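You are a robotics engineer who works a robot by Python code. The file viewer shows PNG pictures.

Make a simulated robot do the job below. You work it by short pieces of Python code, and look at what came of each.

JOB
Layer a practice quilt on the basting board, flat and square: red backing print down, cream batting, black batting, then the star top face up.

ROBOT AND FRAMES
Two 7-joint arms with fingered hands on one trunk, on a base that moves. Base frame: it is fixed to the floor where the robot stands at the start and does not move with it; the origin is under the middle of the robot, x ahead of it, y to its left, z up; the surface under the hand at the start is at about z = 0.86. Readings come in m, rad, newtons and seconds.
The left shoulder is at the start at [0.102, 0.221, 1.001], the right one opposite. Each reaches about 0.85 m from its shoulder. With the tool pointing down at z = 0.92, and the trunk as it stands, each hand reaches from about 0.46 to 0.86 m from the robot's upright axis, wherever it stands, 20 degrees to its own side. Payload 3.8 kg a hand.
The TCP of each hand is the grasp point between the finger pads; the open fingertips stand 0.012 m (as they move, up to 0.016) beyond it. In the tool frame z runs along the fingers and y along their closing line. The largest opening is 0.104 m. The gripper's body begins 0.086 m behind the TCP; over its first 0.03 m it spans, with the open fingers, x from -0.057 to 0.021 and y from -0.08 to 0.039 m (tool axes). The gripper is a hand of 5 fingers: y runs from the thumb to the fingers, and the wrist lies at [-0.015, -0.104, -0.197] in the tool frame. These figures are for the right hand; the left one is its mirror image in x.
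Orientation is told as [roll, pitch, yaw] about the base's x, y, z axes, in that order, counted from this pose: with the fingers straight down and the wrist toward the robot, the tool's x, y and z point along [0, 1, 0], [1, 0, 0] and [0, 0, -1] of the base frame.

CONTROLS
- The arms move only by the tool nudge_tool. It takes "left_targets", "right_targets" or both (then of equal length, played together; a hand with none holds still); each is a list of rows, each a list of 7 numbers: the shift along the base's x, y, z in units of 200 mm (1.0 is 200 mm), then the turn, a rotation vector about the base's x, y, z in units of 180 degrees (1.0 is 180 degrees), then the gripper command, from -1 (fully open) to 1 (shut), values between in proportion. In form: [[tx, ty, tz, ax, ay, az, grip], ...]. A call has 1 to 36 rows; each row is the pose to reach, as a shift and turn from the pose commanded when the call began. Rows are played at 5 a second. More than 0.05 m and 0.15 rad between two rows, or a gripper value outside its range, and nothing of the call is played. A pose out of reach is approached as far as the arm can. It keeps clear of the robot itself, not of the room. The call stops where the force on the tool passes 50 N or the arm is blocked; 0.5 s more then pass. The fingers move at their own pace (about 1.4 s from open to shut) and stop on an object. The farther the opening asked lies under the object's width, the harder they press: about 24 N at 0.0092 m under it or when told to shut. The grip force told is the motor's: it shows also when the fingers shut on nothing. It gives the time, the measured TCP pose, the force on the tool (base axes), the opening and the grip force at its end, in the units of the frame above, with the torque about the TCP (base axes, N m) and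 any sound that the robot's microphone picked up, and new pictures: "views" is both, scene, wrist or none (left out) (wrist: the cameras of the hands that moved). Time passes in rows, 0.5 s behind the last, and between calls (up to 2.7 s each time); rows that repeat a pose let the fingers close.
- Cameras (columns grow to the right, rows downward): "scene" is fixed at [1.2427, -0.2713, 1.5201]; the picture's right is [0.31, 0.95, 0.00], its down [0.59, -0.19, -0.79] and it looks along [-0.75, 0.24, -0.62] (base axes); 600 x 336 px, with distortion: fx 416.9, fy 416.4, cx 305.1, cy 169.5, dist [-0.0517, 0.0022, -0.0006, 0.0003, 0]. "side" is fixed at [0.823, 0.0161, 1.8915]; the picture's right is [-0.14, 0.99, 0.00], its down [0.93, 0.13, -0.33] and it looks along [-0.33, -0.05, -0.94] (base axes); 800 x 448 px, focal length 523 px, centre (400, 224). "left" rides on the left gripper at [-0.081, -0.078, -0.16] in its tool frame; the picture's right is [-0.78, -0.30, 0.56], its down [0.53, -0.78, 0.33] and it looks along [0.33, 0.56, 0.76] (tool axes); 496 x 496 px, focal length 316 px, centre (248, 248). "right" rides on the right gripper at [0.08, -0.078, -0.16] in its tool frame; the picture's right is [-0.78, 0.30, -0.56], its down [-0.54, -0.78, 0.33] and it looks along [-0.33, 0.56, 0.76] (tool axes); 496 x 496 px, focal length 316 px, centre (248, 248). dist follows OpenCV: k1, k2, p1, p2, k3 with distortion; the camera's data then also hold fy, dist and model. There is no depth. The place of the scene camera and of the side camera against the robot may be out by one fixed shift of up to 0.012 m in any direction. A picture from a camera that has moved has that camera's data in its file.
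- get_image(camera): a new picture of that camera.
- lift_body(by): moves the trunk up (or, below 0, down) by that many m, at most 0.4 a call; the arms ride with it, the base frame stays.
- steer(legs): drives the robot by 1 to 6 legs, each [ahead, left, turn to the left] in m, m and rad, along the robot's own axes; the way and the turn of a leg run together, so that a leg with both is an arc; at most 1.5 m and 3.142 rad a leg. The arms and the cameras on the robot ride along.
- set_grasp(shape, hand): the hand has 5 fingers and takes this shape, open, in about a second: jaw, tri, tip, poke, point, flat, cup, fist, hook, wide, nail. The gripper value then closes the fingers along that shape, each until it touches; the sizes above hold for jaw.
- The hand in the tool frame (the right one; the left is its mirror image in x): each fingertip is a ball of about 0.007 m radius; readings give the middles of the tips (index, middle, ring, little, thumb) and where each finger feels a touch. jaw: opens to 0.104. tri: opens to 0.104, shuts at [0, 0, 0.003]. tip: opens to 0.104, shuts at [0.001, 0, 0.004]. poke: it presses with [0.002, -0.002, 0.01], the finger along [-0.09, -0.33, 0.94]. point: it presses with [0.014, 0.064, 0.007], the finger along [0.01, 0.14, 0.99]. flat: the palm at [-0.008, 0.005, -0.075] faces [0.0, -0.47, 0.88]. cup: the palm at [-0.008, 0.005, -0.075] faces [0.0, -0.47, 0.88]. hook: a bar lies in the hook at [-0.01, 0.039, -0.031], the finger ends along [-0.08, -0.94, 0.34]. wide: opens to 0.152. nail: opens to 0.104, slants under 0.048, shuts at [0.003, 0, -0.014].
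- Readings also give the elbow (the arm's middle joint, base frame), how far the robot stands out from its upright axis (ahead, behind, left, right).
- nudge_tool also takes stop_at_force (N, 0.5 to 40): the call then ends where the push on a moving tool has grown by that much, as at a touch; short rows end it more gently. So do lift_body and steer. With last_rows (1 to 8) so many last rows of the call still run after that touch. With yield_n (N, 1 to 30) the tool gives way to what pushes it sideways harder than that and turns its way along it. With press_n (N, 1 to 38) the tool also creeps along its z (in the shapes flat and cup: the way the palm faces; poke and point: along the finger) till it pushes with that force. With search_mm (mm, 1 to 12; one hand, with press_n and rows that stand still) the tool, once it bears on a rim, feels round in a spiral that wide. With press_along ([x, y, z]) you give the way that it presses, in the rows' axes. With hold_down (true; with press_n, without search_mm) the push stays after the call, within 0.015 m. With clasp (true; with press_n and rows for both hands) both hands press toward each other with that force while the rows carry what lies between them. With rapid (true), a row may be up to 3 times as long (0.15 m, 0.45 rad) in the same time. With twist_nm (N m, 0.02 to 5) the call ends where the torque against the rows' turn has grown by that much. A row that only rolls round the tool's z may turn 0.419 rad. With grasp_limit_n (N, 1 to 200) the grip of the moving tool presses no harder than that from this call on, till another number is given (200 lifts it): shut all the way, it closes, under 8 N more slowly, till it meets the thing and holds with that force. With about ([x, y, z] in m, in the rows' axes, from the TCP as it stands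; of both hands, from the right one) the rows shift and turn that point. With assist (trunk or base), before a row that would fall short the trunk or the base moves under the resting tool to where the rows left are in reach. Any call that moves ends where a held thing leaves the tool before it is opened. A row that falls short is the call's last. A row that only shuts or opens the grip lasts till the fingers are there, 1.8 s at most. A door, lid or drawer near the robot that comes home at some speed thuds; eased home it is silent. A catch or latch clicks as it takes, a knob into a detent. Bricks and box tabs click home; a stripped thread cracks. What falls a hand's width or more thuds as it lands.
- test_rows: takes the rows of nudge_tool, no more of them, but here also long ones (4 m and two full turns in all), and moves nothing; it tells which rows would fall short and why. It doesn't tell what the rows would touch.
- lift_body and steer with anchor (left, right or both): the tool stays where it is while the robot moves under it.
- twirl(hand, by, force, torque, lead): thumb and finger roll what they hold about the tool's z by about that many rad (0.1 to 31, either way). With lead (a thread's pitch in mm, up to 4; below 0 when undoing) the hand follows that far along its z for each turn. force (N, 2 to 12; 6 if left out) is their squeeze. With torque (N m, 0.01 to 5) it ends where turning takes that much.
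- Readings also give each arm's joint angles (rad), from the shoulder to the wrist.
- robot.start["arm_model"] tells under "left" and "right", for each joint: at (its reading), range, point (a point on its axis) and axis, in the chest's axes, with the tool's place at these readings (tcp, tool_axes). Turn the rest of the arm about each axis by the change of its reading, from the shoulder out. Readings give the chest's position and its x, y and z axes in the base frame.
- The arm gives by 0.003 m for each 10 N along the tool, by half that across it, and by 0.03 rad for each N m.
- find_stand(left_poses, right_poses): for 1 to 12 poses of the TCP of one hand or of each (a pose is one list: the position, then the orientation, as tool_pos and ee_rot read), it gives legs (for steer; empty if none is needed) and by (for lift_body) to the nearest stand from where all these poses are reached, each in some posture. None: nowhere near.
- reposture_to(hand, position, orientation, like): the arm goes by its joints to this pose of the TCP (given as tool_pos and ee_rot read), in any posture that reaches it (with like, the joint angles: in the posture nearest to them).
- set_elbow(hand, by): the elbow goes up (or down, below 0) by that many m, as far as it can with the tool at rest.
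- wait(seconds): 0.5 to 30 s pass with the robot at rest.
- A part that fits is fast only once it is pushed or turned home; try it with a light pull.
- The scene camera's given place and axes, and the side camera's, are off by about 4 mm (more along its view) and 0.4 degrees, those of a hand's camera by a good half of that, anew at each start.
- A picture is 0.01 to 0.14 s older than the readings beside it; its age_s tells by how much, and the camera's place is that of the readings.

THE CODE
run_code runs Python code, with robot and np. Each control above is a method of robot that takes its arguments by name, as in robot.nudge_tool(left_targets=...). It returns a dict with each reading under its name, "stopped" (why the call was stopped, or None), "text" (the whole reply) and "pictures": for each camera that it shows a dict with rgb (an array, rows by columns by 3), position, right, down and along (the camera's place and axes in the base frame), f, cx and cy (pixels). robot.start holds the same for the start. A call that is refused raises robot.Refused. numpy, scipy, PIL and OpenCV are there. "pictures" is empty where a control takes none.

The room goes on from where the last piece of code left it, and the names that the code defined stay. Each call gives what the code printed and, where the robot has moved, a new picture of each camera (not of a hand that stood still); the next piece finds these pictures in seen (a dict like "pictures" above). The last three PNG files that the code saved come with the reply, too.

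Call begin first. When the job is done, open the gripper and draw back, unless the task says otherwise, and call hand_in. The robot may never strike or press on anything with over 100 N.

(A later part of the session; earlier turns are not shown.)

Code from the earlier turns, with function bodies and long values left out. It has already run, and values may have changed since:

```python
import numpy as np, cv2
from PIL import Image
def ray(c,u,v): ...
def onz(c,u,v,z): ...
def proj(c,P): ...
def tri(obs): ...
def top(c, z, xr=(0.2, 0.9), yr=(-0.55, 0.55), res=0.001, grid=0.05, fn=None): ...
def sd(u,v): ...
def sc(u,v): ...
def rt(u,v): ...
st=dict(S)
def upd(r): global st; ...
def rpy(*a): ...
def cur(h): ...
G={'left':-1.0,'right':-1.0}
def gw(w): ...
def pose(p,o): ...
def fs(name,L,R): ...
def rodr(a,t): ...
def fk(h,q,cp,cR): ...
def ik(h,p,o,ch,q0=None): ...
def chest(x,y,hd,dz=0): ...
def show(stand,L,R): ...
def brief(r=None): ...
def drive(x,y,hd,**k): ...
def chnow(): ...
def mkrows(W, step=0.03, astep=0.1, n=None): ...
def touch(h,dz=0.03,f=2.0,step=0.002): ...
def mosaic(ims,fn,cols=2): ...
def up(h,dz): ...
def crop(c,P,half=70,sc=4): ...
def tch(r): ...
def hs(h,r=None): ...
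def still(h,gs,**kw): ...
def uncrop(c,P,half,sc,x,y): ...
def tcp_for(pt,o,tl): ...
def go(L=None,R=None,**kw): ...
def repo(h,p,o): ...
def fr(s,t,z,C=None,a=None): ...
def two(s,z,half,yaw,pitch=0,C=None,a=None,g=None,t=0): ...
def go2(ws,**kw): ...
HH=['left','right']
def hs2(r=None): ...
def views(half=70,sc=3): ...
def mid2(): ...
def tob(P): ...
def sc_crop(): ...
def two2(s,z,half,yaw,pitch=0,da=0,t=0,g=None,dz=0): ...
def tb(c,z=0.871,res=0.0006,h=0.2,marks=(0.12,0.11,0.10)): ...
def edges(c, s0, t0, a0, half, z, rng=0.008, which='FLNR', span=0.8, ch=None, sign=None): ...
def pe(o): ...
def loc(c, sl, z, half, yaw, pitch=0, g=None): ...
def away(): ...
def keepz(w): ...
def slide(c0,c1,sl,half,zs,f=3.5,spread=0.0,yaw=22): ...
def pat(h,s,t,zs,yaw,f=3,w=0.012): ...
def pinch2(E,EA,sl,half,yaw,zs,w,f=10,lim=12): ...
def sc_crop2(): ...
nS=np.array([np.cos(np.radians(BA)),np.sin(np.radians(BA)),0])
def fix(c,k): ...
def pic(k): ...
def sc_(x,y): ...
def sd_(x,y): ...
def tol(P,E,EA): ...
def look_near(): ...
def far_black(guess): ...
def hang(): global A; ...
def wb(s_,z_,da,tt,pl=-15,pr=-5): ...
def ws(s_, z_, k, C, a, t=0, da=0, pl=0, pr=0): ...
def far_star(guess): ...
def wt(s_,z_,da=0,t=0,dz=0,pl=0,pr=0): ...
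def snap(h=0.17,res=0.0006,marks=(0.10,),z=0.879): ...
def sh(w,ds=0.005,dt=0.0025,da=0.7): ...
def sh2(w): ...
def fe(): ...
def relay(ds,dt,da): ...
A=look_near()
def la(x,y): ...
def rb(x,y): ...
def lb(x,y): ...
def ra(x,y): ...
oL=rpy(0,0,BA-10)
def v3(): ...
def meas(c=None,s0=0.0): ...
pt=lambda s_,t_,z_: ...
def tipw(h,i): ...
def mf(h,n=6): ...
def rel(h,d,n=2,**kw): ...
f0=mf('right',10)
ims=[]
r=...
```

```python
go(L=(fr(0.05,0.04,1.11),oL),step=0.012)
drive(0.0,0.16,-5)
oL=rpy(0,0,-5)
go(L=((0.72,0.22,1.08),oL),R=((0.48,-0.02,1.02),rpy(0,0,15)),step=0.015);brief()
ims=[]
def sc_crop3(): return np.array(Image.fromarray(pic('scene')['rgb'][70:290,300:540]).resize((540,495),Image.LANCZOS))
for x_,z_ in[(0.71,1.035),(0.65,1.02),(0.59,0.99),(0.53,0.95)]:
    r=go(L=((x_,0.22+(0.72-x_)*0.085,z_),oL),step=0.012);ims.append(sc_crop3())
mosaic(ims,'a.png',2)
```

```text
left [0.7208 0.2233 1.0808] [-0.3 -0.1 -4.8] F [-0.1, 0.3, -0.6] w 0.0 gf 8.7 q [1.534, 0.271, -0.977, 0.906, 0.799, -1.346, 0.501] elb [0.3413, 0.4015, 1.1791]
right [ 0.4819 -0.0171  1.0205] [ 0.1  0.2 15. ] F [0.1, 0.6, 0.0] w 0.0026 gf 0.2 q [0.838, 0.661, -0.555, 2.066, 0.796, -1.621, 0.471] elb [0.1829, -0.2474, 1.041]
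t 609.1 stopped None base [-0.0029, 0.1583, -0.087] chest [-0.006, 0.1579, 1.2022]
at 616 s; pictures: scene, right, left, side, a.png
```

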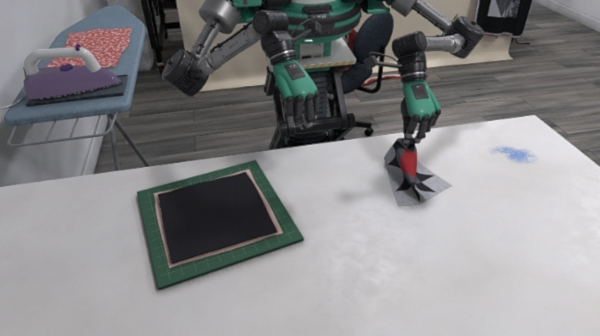

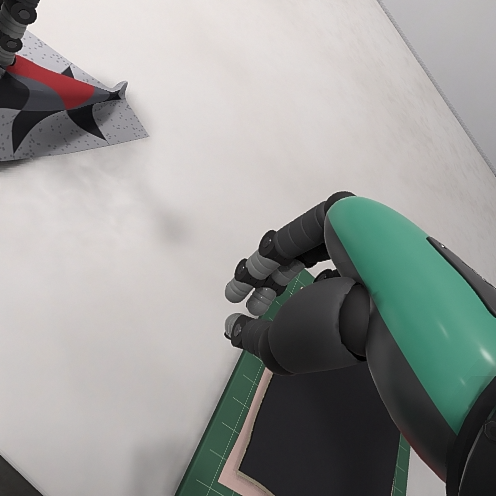

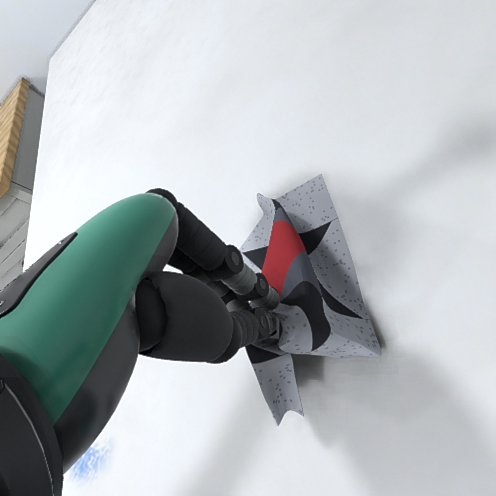

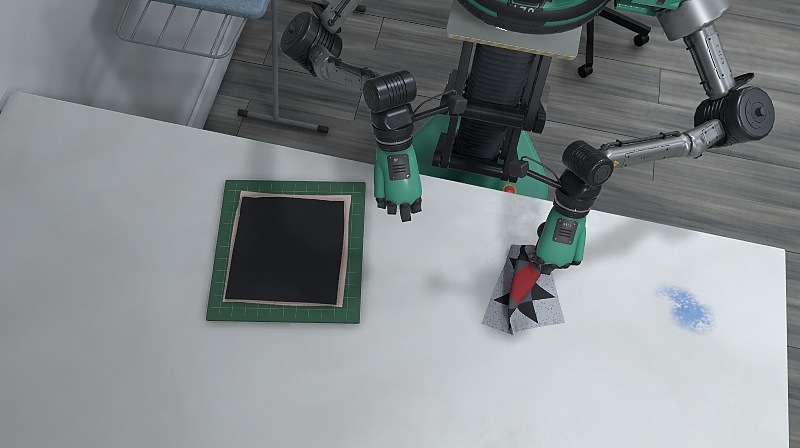

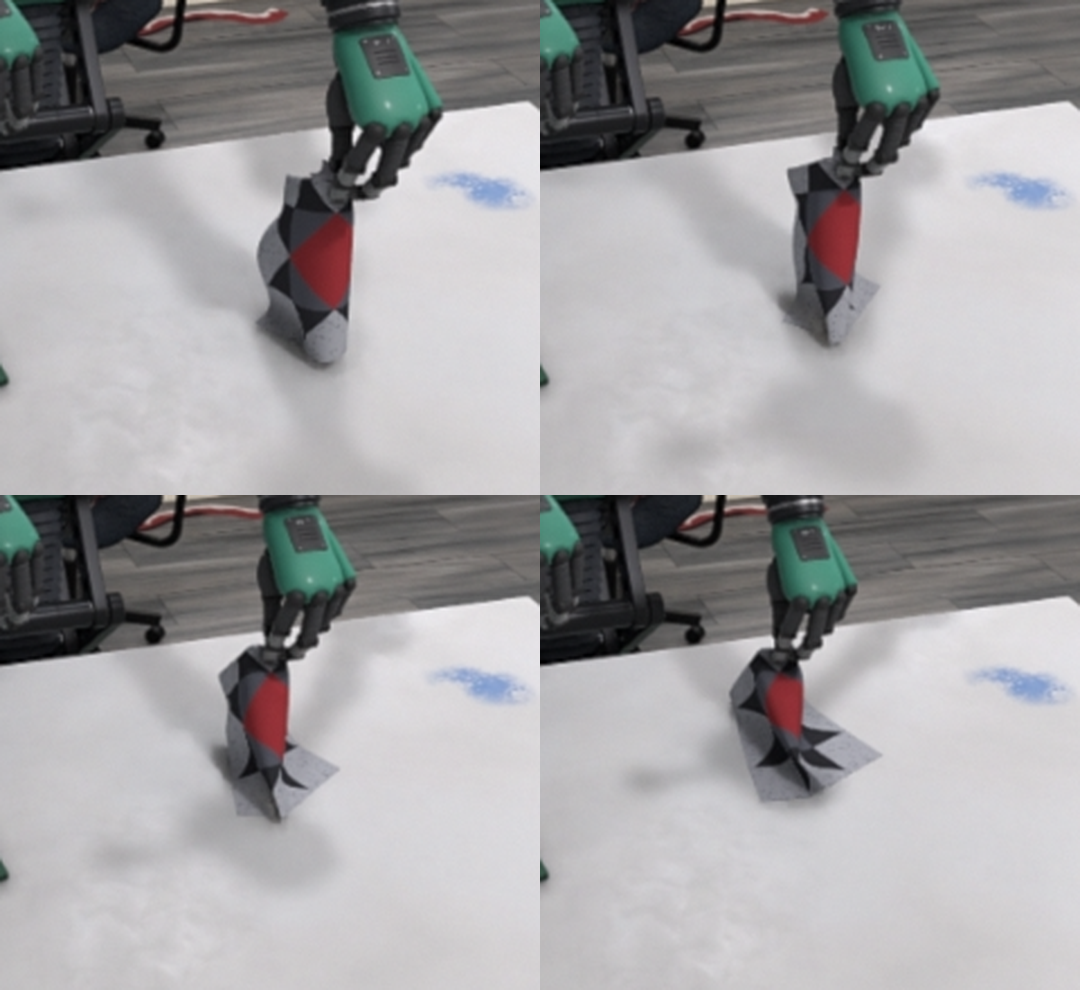

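```python
r=go(L=[((0.49,0.24,0.92),oL),((0.465,0.242,0.905),oL)],step=0.01);i0=sc_crop3()
r=still('left',[gw(0.04)]*4)
go(L=up('left',0.05),step=0.01)
go(L=((0.47,0.40,0.97),rpy(0,0,-30)),R=((0.47,0.08,0.97),rpy(0,0,25)))
kw3=dict(xr=(0.34,0.74),yr=(0.04,0.44),res=0.0007,grid=0.02)
def look3(fn='a.png'):
    global A
    A={c:pic(c) for c in('left','right','side','scene')}
    mosaic([top(A[c],0.861,**kw3) for c in('left','right','side')]+[np.array(Image.fromarray(A['scene']['rgb'][110:270,330:490]).resize(top(A['side'],0.861,**kw3).shape[1::-1],Image.LANCZOS))],fn,2)
look3();brief()
```

```text
left [0.4695 0.398  0.9715] [ -0.1  -0.3 -29.5] F [-0.1, 0.3, -0.1] w 0.04 gf 0.0 q [0.846, 1.506, -0.834, 2.162, 1.328, -0.899, 0.267] elb [0.1206, 0.6601, 1.1831]
right [0.4698 0.0806 0.9692] [-0.1  0.1 24.8] F [0.4, 0.5, 0.4] w 0.0026 gf 0.0 q [0.813, 0.497, -0.756, 2.035, 0.661, -1.531, 0.459] elb [0.1987, -0.205, 1.0148]
t 625.8 stopped None base [-0.0029, 0.1583, -0.087] chest [-0.0066, 0.1575, 1.2024]
at 626 s; pictures: scene, right, left, side, a.png
```

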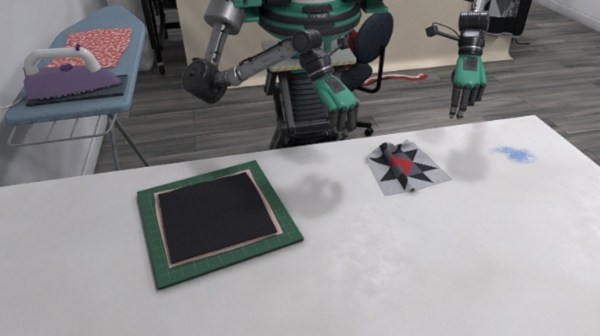

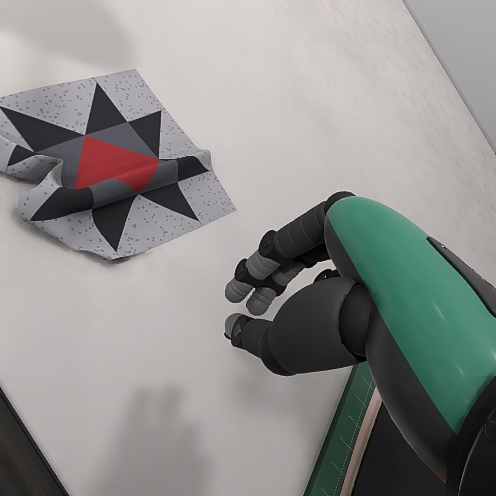

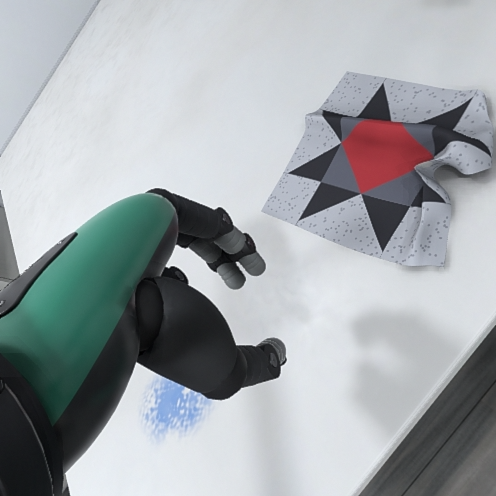

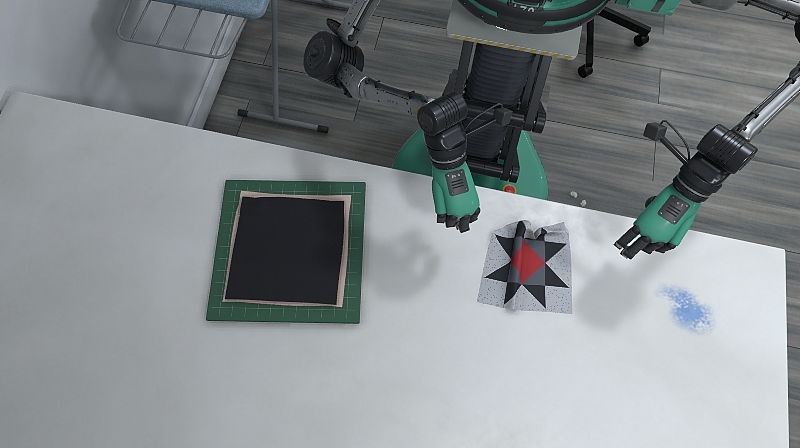

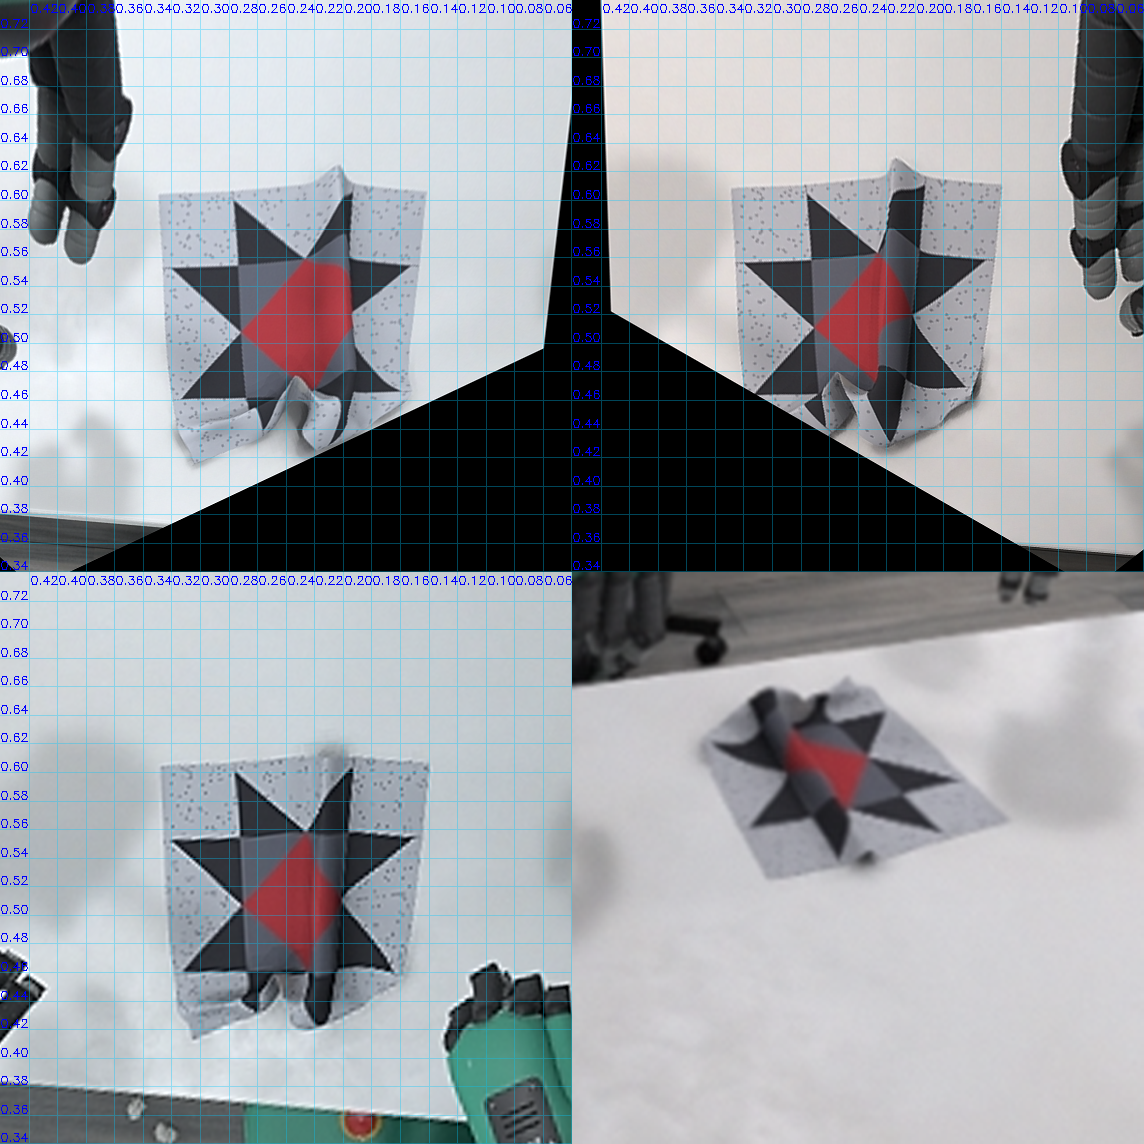

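```python
go(L=((0.52,0.27,0.98),rpy(0,0,-28),gw(0.004)),R=((0.50,0.06,0.98),rpy(0,0,25),gw(0.004)))
upd(robot.set_elbow(hand='left',by=-0.08))
drive(-0.04,0.27,-4);brief()
oL,oR=rpy(0,0,-32),rpy(0,0,32)
go(L=((0.505,0.322,0.92),oL),R=((0.505,0.190,0.92),oR))
go(L=((0.505,0.322,0.878),oL),R=((0.505,0.190,0.878),oR),step=0.012)
r=still(HH,[gw(0.004)]*8,press_n=3.5);hs2(r)
pl,pr=cur('left')[0],cur('right')[0]
r=go(L=(pl+[0,0.014,0],oL),R=(pr+[0,-0.014,0],oR),step=0.003,press_n=3.5);hs2(r)
i0=top(pic('side'),0.861,**kw3)
pl,pr=cur('left')[0],cur('right')[0]
r=go(L=(pl+[0.11,-0.004,0],oL),R=(pr+[0.11,-0.004,0],oR),step=0.007,press_n=3.5);hs2(r)
go(L=up('left',0.04),R=up('right',0.04),step=0.008)
go(L=((0.52,0.39,0.95),rpy(0,0,-30)),R=((0.52,0.12,0.95),rpy(0,0,25)))
kw3=dict(xr=(0.42,0.82),yr=(0.04,0.44),res=0.0007,grid=0.02)
look3();Image.fromarray(i0).save('b.png')
```

```text
left [0.482  0.3966 0.9796] [  0.1   0.1 -27.2] F [0.2, 0.1, -0.1] w 0.0034 gf 0.2 q [0.726, 0.702, -0.51, 1.995, 0.806, -1.484, 0.316] elb [0.1808, 0.6534, 1.0273]
right [0.4625 0.1828 0.98  ] [-0.1 -0.4 25.8] F [0.0, 0.3, -0.2] w 0.0026 gf 0.1 q [0.859, 0.503, -0.712, 1.941, 0.717, -1.504, 0.38] elb [0.1721, -0.0878, 1.0245]
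t 630.4 stopped None base [-0.0409, 0.2736, -0.067] chest [-0.0432, 0.273, 1.2034]
left [0.505, 0.3208, 0.8728] F [-0.8, -0.6, 3.9] T [-0.01, 0.01, 0.01] w 0.0046 gf 0.1 ['left_touch: [-, -, -, -, [-0.0044, -0.0129, 0.0122]]'] [[-0.0092, 0.0084, 0.0039], [0.0088, 0.0095, 0.0041], [-0.0003, -0.01, 0.0023]]
right [0.5058, 0.1889, 0.8717] F [0.5, -0.4, 2.1] T [-0.03, 0.01, -0.02] w 0.007 gf 6.5 ['left_touch: [-, -, -, -, [-0.0044, -0.0129, 0.0122]]'] [[0.0085, 0.0089, 0.0027], [-0.0089, 0.0094, 0.0052], [0.0003, -0.0088, 0.0023]]
STOPPED: stopped in row 2 (right hand): the held thing left the tool; the commanded pose is now the measured one
left [0.5042, 0.3213, 0.8715] F [-0.8, -0.1, 1.9] T [-0.03, 0.02, -0.02] w 0.0034 gf 0.0 [] [[-0.0083, 0.0088, 0.004], [0.0088, 0.0095, 0.0041], [-0.0003, -0.01, 0.0023]]
right [0.5062, 0.1884, 0.8717] F [0.3, 0.2, 3.8] T [-0.03, 0.05, 0.06] w 0.0043 gf 0.0 [] [[0.009, 0.0077, 0.0044], [-0.0087, 0.0094, 0.0023], [-0.0001, -0.0087, 0.003]]
left [0.6142, 0.3166, 0.8734] F [-1.1, -0.2, 2.3] T [-0.04, 0.02, 0.01] w 0.0041 gf 0.0 [] [[-0.0082, 0.0093, 0.0043], [0.0087, 0.0098, 0.0037], [-0.0003, -0.01, 0.0023]]
right [0.6145, 0.1841, 0.8716] F [-0.7, 0.2, 1.7] T [0.03, -0.01, -0.02] w 0.0055 gf 0.0 [] [[0.0088, 0.0088, 0.0038], [-0.0087, 0.0094, 0.0023], [-0.0011, -0.0099, 0.0037]]
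at 643 s; pictures: scene, right, left, side, a.png, b.png
```

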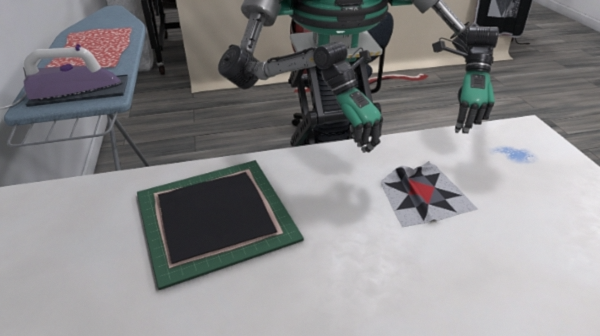

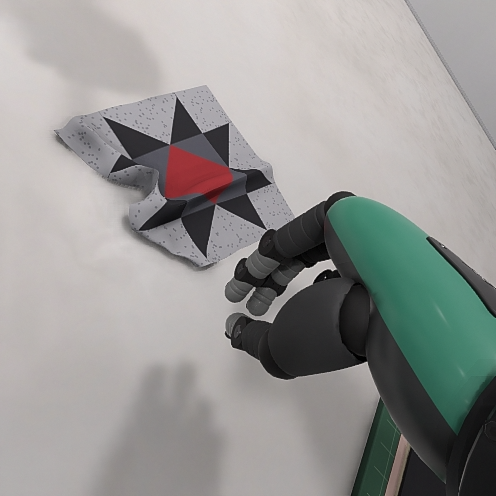

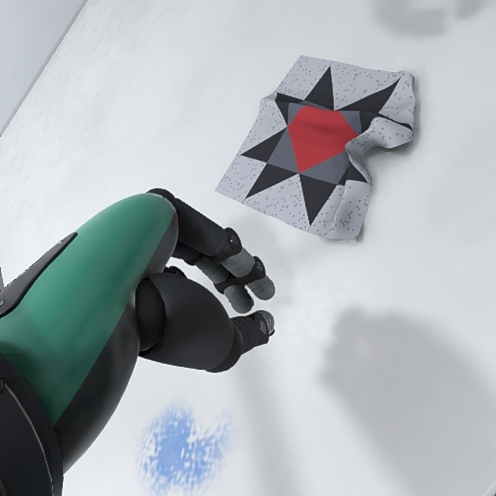

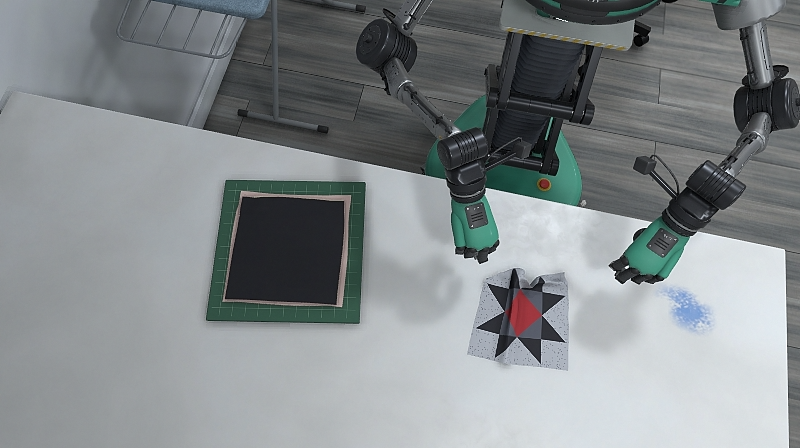

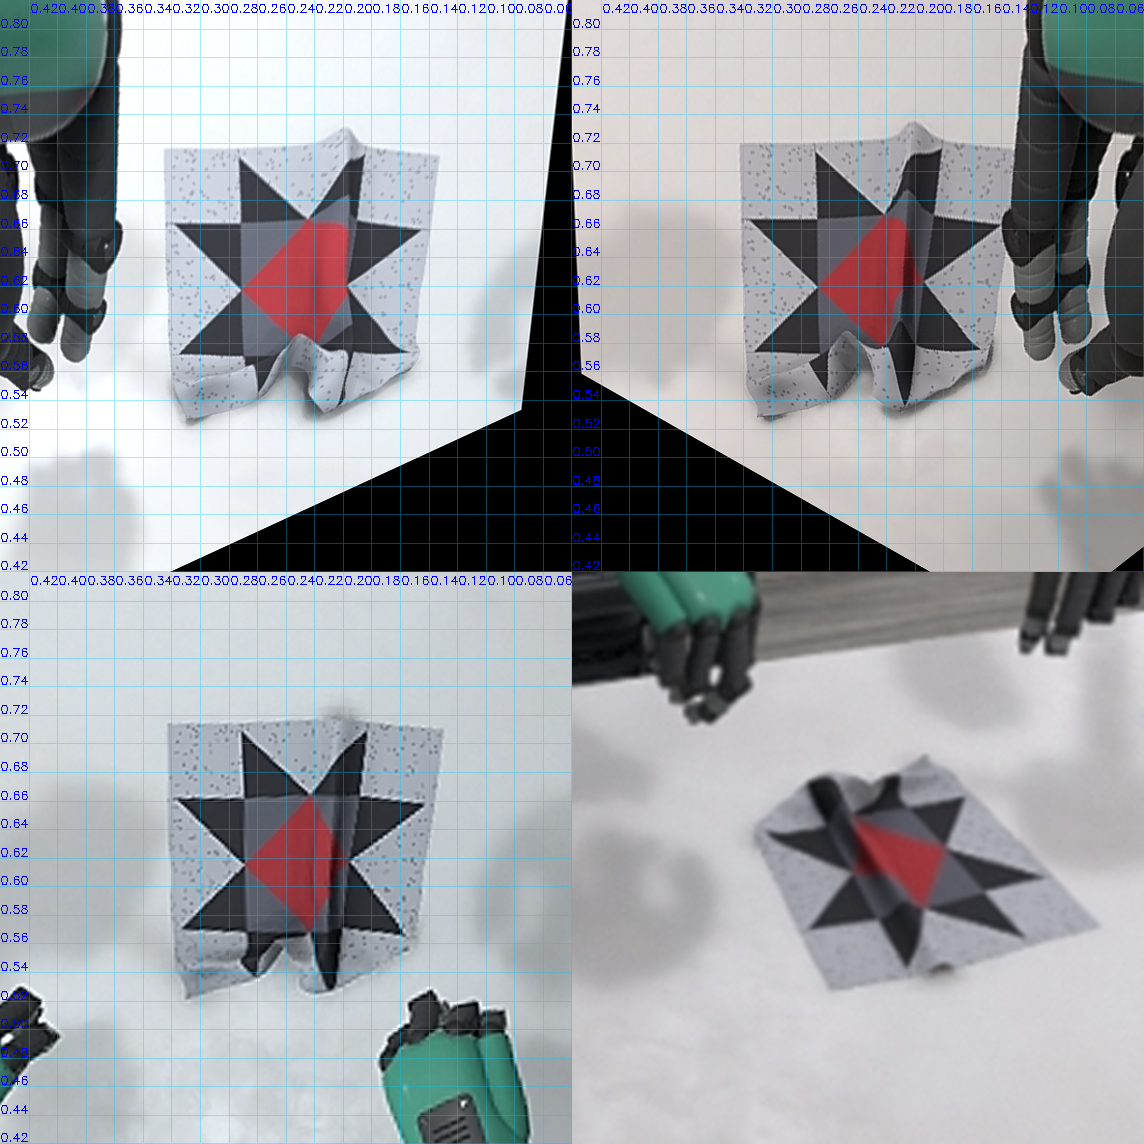

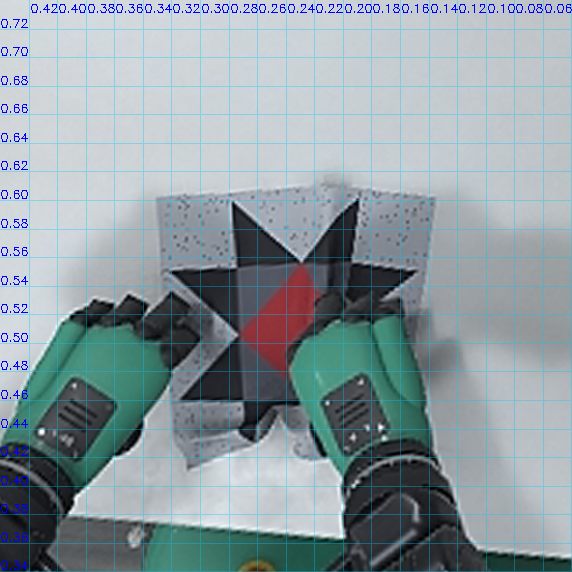

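```python
import inspect
brief()
```

```text
left [0.5192 0.3882 0.9504] [ -0.3   0.3 -30.1] F [-0.4, 0.0, 0.4] w 0.0033 gf 0.1 q [0.754, 0.635, -0.539, 1.813, 0.808, -1.388, 0.18] elb [0.1959, 0.6381, 1.0252]
right [0.5174 0.1196 0.9499] [-0.1 -0.2 25.2] F [1.2, 0.3, -0.1] w 0.0054 gf 0.0 q [0.853, 0.541, -0.649, 1.723, 0.784, -1.36, 0.182] elb [0.1703, -0.1, 1.0284]
t 643.2 stopped None base [-0.0408, 0.2732, -0.067] chest [-0.0419, 0.271, 1.2021]
at 643 s; pictures: none, as the robot has not moved
```

```python
c=pic('side');top(c,0.861,(0.33,0.80),(0.02,0.50),0.0006,0.05,'a.png')
c2=pic('scene');Image.fromarray(c2['rgb']).resize((1200,672),Image.BICUBIC).save('b.png')
```

```text
at 643 s; pictures: a.png, b.png
```

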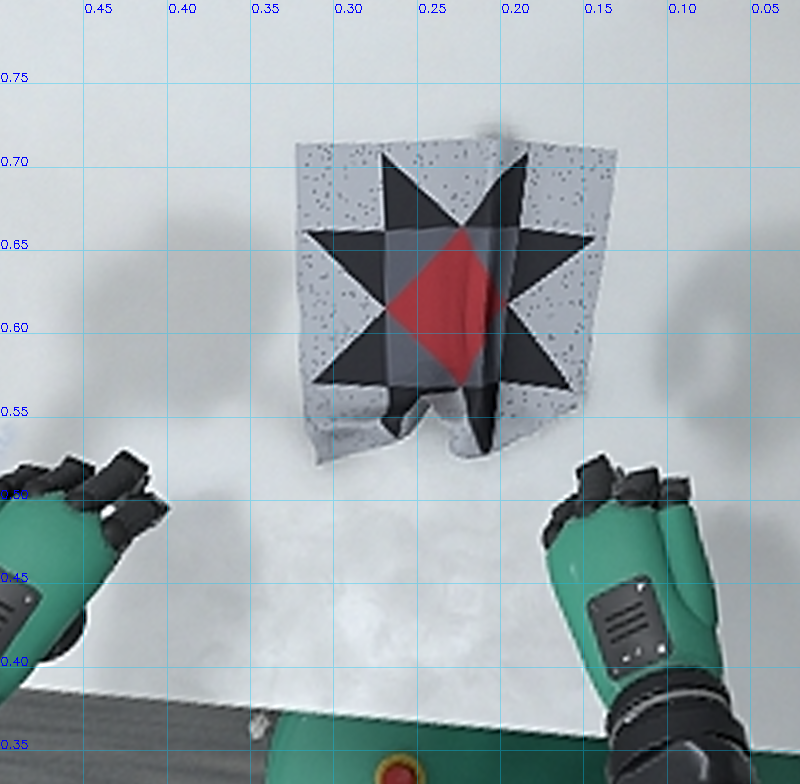

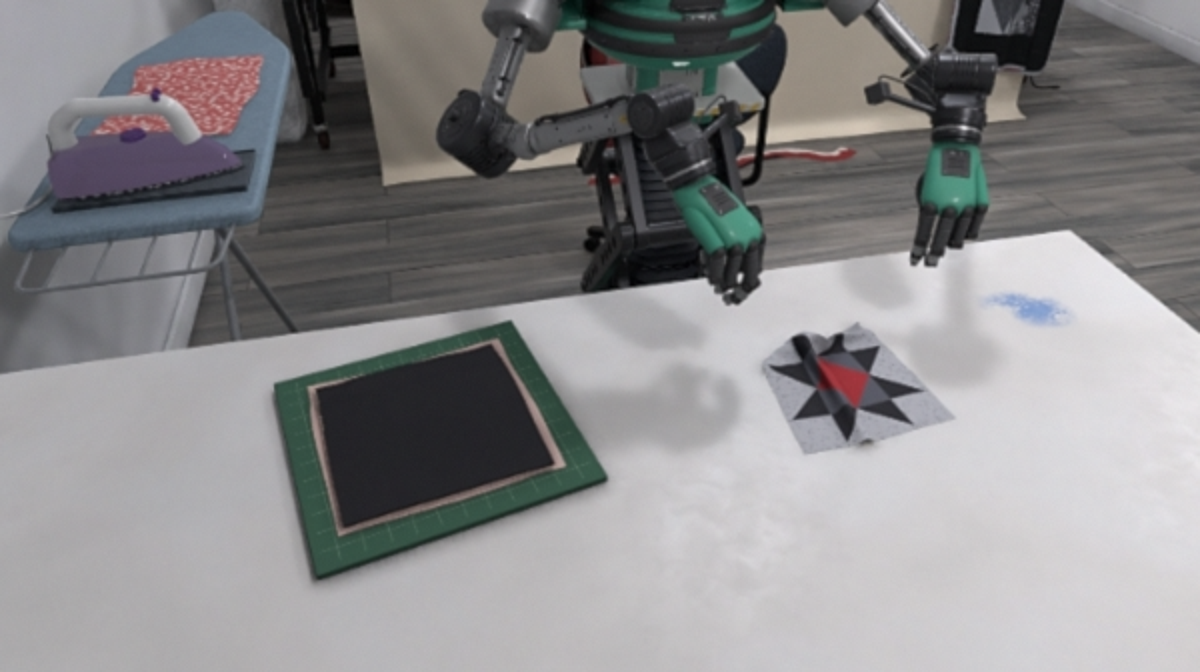

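```python
ims=[top(pic(k),0.861,(0.48,0.76),(0.08,0.38),0.0006,0.05) for k in('side','scene','left','right')]
mosaic(ims,'a.png',2)
mosaic([pic('left')['rgb'],pic('right')['rgb']],'b.png',2)
```

```text
at 643 s; pictures: a.png, b.png
```

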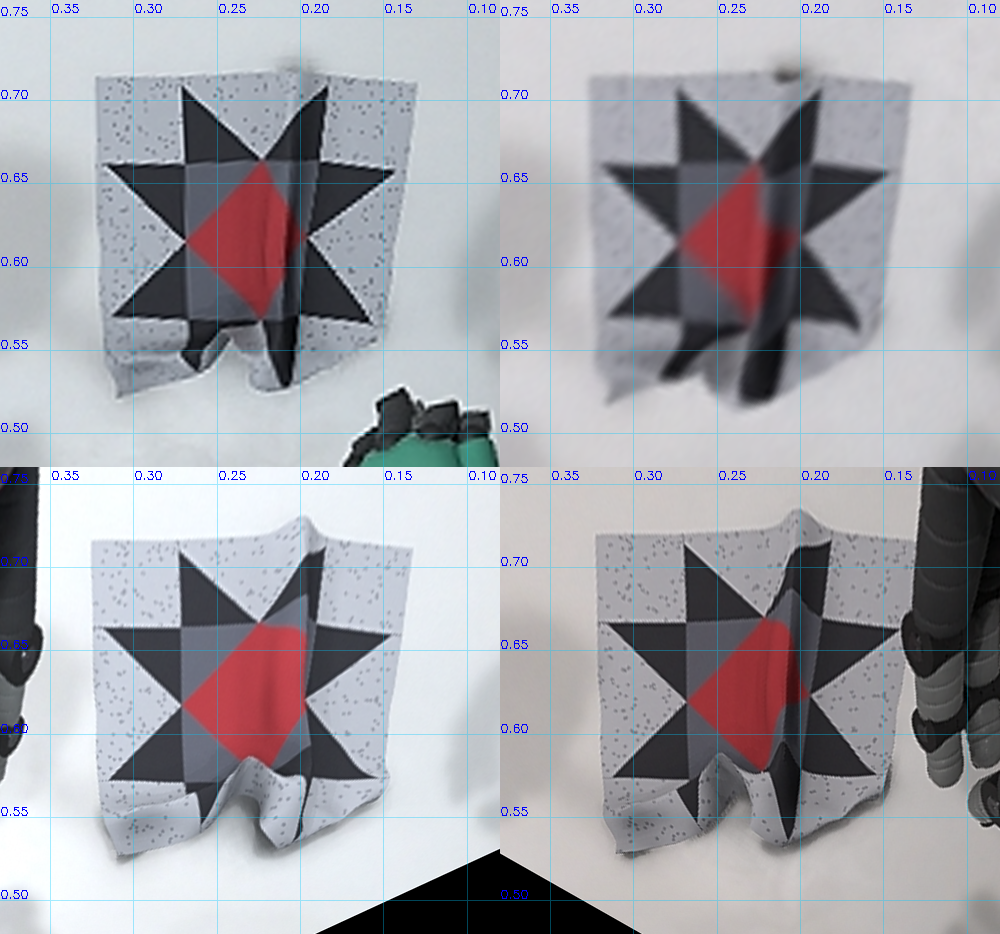

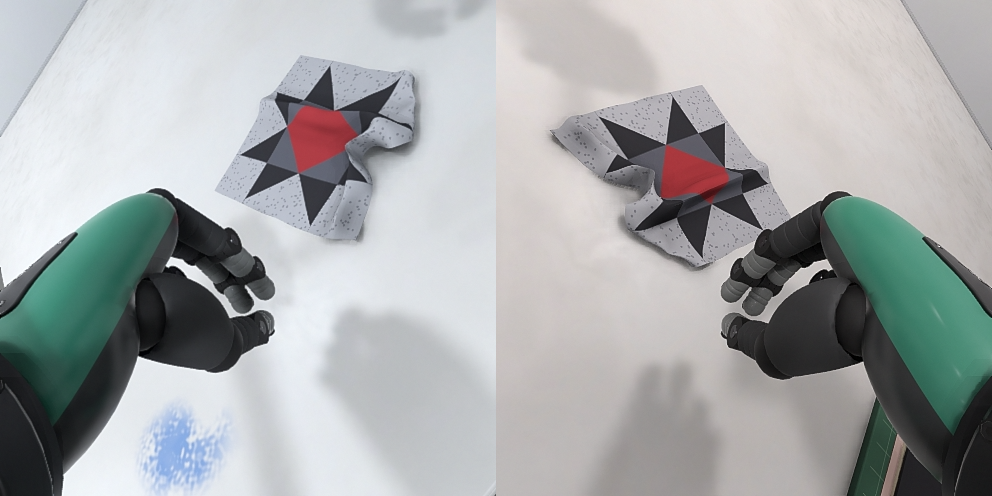

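```python
g=gw(0.004)
oL,oR=rpy(0,0,-24),rpy(0,0,18)
go(L=([0.598,0.296,0.92],oL,g),R=([0.598,0.171,0.92],oR,g))
go(L=([0.598,0.296,0.877],oL,g),R=([0.598,0.171,0.877],oR,g),step=0.012)
r=still(HH,[g]*8,press_n=3.5);hs2(r)
i1=views(110,2)
def press_to(pl,ol,pr,orr,f=3.5,step=0.003,tries=4):
    for k in range(tries):
        zl,zr=cur('left')[0][2],cur('right')[0][2]
        r=go(L=([pl[0],pl[1],zl],ol),R=([pr[0],pr[1],zr],orr),step=step,astep=0.03,press_n=f)
        if not r['stopped']: break
    hs2(r);return r
press_to([0.598,0.308],rpy(0,0,-25),[0.598,0.157],rpy(0,0,25))
i2=views(110,2)
mosaic(i1+i2,'a.png',2)
```

```text
left [0.597, 0.2969, 0.8726] F [1.3, 0.2, 2.5] T [-0.03, -0.02, -0.03] w 0.0045 gf 0.0 [] [[-0.0081, 0.0079, 0.004], [0.0093, 0.0093, 0.0046], [-0.0003, -0.01, 0.0023]]
right [0.5994, 0.1712, 0.8739] F [-0.6, -0.1, 5.5] T [-0.01, 0.11, 0.01] w 0.0015 gf 0.0 [] [[0.0088, 0.0088, 0.0038], [-0.0097, 0.0091, 0.0037], [-0.0002, -0.0093, 0.0039]]
left [0.5961, 0.3076, 0.872] F [1.4, -1.0, 3.1] T [-0.04, -0.01, -0.01] w 0.0039 gf 0.1 [] [[-0.0085, 0.0082, 0.0027], [0.009, 0.0058, 0.0026], [-0.001, -0.0042, 0.0008]]
right [0.5963, 0.1576, 0.8731] F [-1.0, 0.2, 5.1] T [0.0, 0.06, 0.0] w 0.0032 gf 0.0 [] [[0.0074, 0.0088, 0.004], [-0.0097, 0.0091, 0.0037], [-0.0005, -0.0089, 0.0027]]
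at 649 s; pictures: scene, right, left, side, a.png
```

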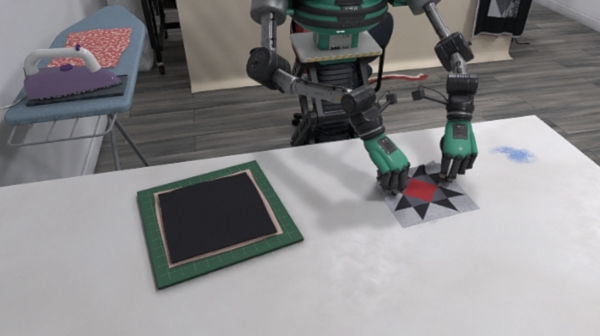

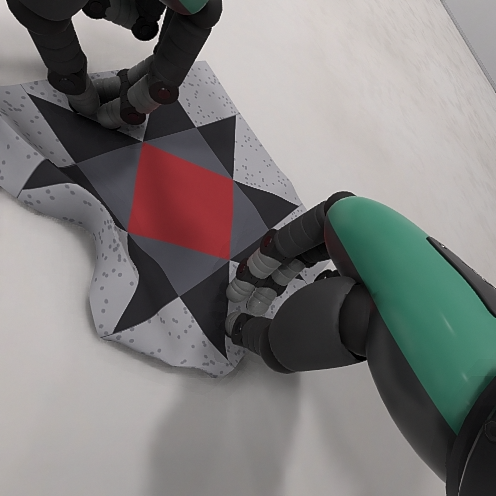

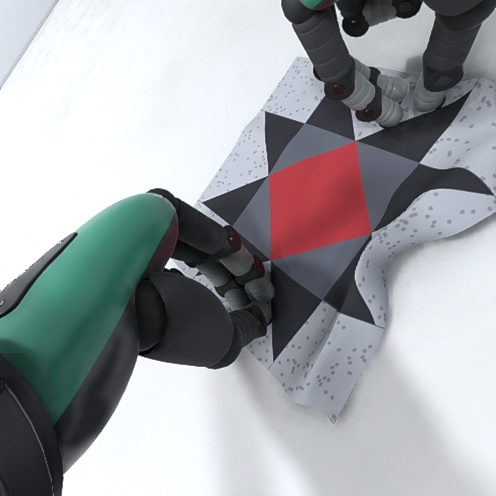

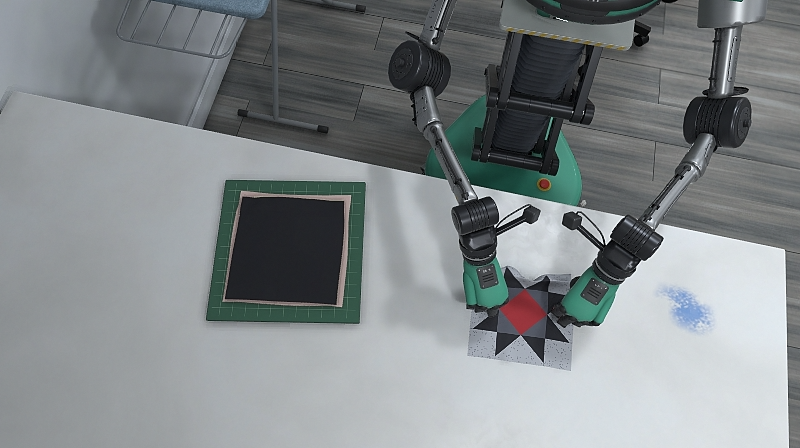

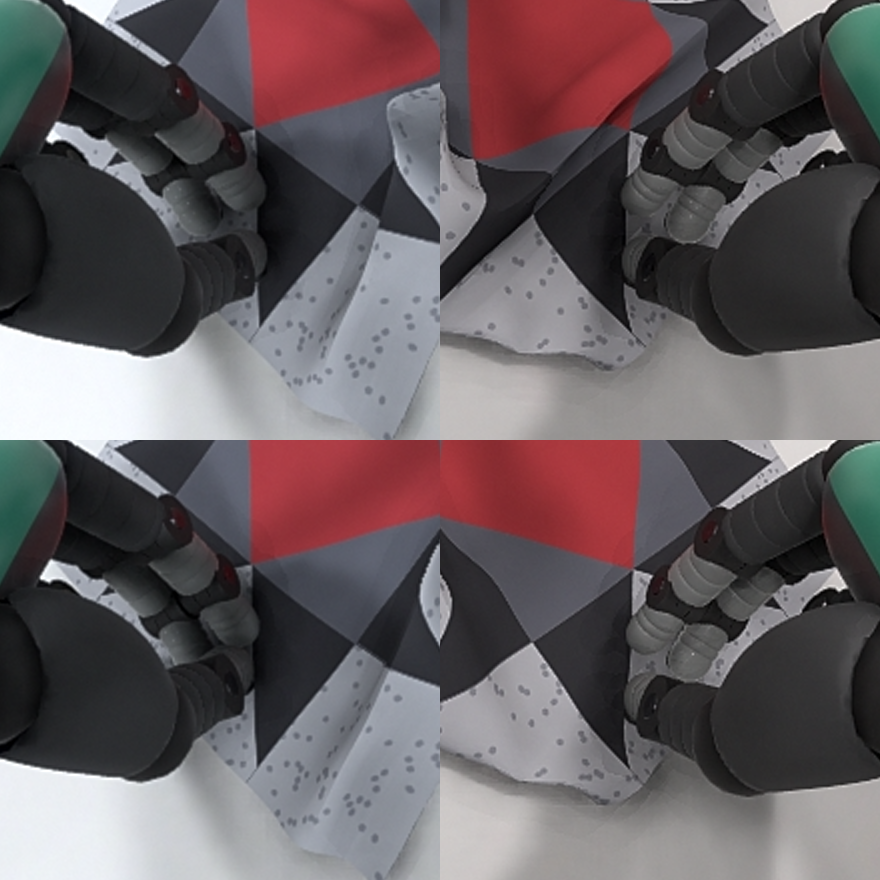

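```python
go(L=up('left',0.05),R=up('right',0.05),step=0.008)
r=drive(-0.17,0.25,-4.7);brief()
ims=[top(pic(k),0.861,(0.30,0.76),(0.03,0.43),0.0008,0.05) for k in('side','scene','left','right')]
mosaic(ims,'a.png',2)
```

```text
left [0.4727 0.2749 0.9206] [ -0.3   0.3 -26. ] F [0.3, -0.3, 0.2] w 0.0046 gf 0.1 q [0.955, 0.314, -0.684, 1.361, 0.606, -1.276, 0.218] elb [0.1248, 0.5156, 1.0288]
right [0.4687 0.1231 0.9196] [-0.1  0.3 23.7] F [0.7, -0.6, 0.1] w 0.0041 gf 0.0 q [1.012, 0.297, -0.723, 1.264, 0.716, -1.216, 0.066] elb [0.0853, -0.061, 1.0446]
t 653.3 stopped None base [-0.1647, 0.2476, -0.087] chest [-0.1678, 0.2484, 1.2029]
at 653 s; pictures: scene, right, left, side, a.png
```

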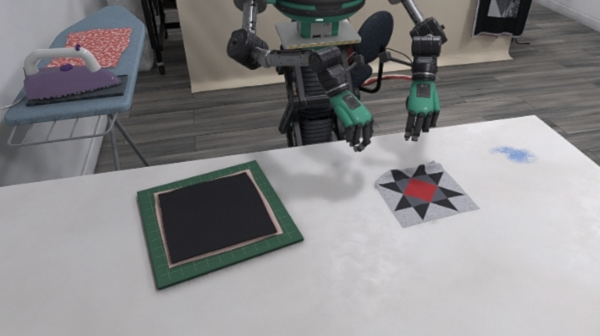

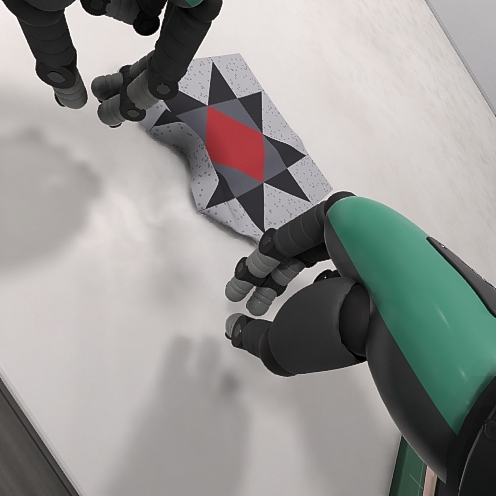

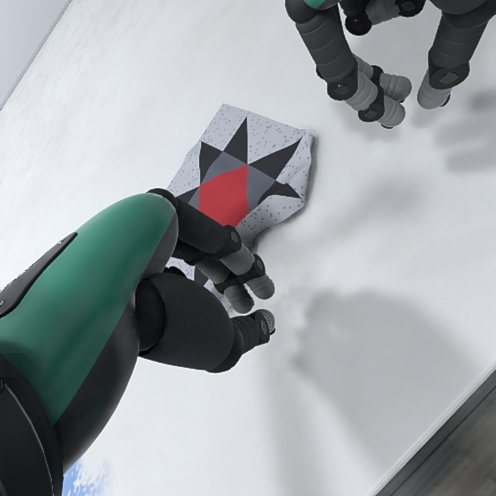

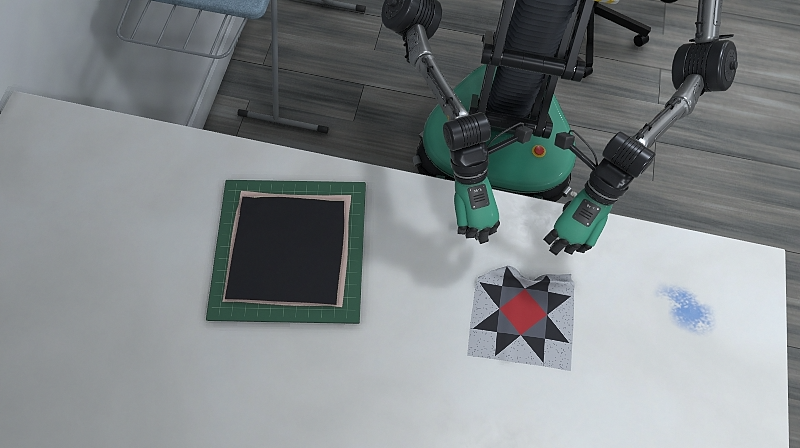

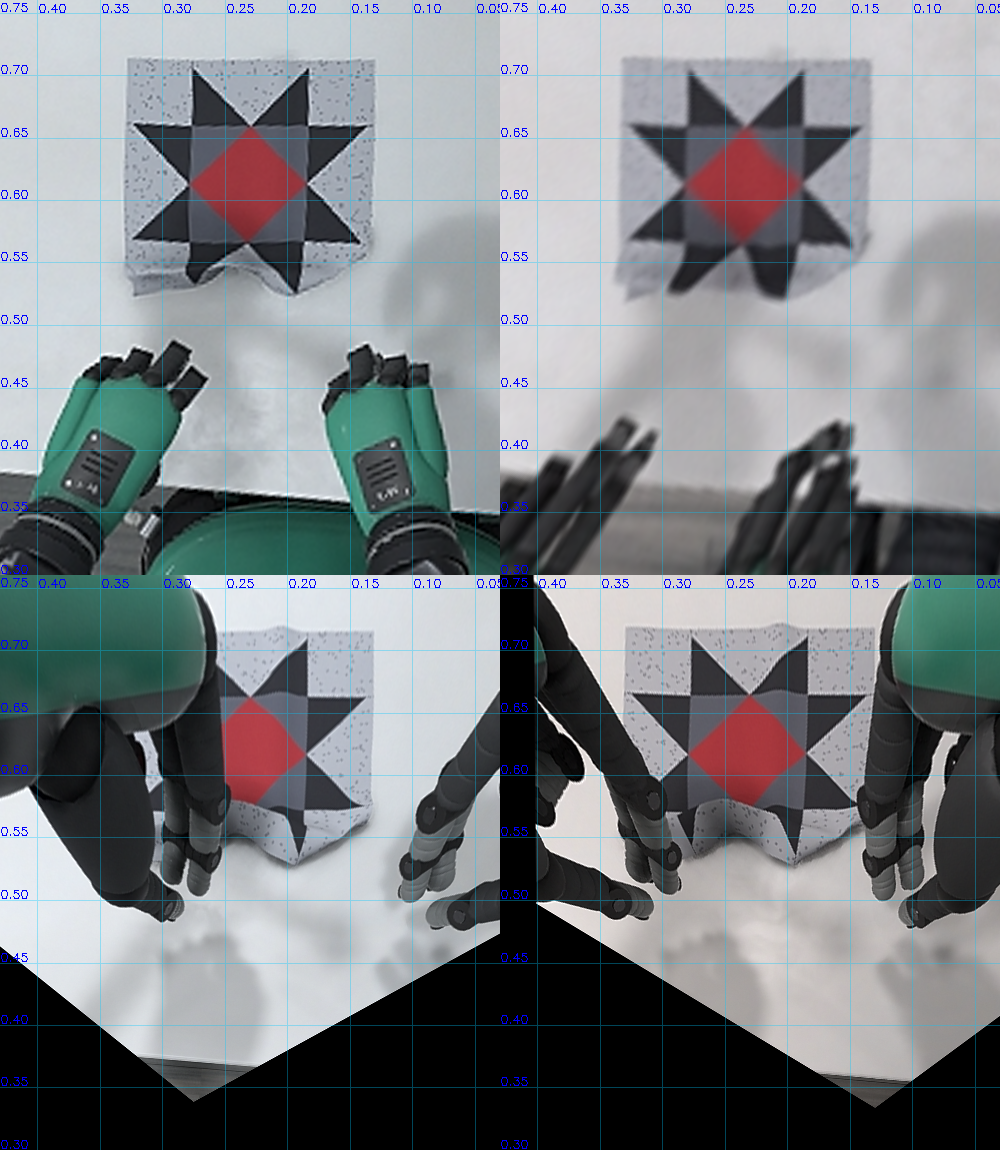

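```python
TE=(0.364,0.231);TA=-4.7
g=gw(0.004)
go2(two(-0.012,0.92,0.075,24,C=(0.612,0.229),a=0,g=g))
go2(two(-0.012,0.877,0.075,24,C=(0.612,0.229),a=0,g=g),step=0.012)
r=still(HH,[g]*8,press_n=3.5);hs2(r)
for k,(s,a) in enumerate([(0.13,-2.5),(0.034,TA)]):
    L,R=two(s,0.87,0.0755,24,C=TE,a=a)
    press_to(L[0],L[1],R[0],R[1],step=0.005)
r=still(HH,[g]*4,press_n=3.5)
mosaic([pic('left')['rgb'],pic('right')['rgb']],'b.png',2)
top(pic('side'),0.861,(0.25,0.58),(0.06,0.40),0.0005,0.05,'a.png')
```

```text
NOTE: right hand out of reach, approached as far as the arm can: row 4 (row 4: the arm is stretched; short by 0.018 m and 0.0 rad)
left [0.5745 0.3007 0.9227] [ -0.2   0.  -24.4] F [-0.1, 0.0, 0.5] w 0.0046 gf 0.1 q [1.276, 0.098, -0.641, 0.597, 0.688, -1.026, -0.094] elb [0.1682, 0.4498, 1.1106]
right [0.5556 0.1434 0.9187] [-0.2  0.  24.1] F [0.2, 0.1, -0.7] w 0.0042 gf 0.1 q [1.442, -0.124, -0.654, 0.199, 0.808, -0.897, -0.337] elb [0.1406, 0.0549, 1.1573]
t 654.8 stopped None base [-0.1647, 0.2476, -0.087] chest [-0.1692, 0.2495, 1.2016]
Traceback (most recent call last):
  File "code100", line 3, in <module>
    go2(two(-0.012,0.92,0.075,24,C=(0.612,0.229),a=0,g=g))
    ~~~^^^^^^^^^^^^^^^^^^^^^^^^^^^^^^^^^^^^^^^^^^^^^^^^^^^
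  File "code36", line 12, in go2
    return go(L=[w[0] for w in ws],R=[w[1] for w in ws],**kw)
  File "code31", line 14, in go
    brief();raise RuntimeError(h+' fell short')
            ^^^^^^^^^^^^^^^^^^^^^^^^^^^^^^^^^^^
RuntimeError: left fell short
at 655 s; pictures: scene, right, left, side
```

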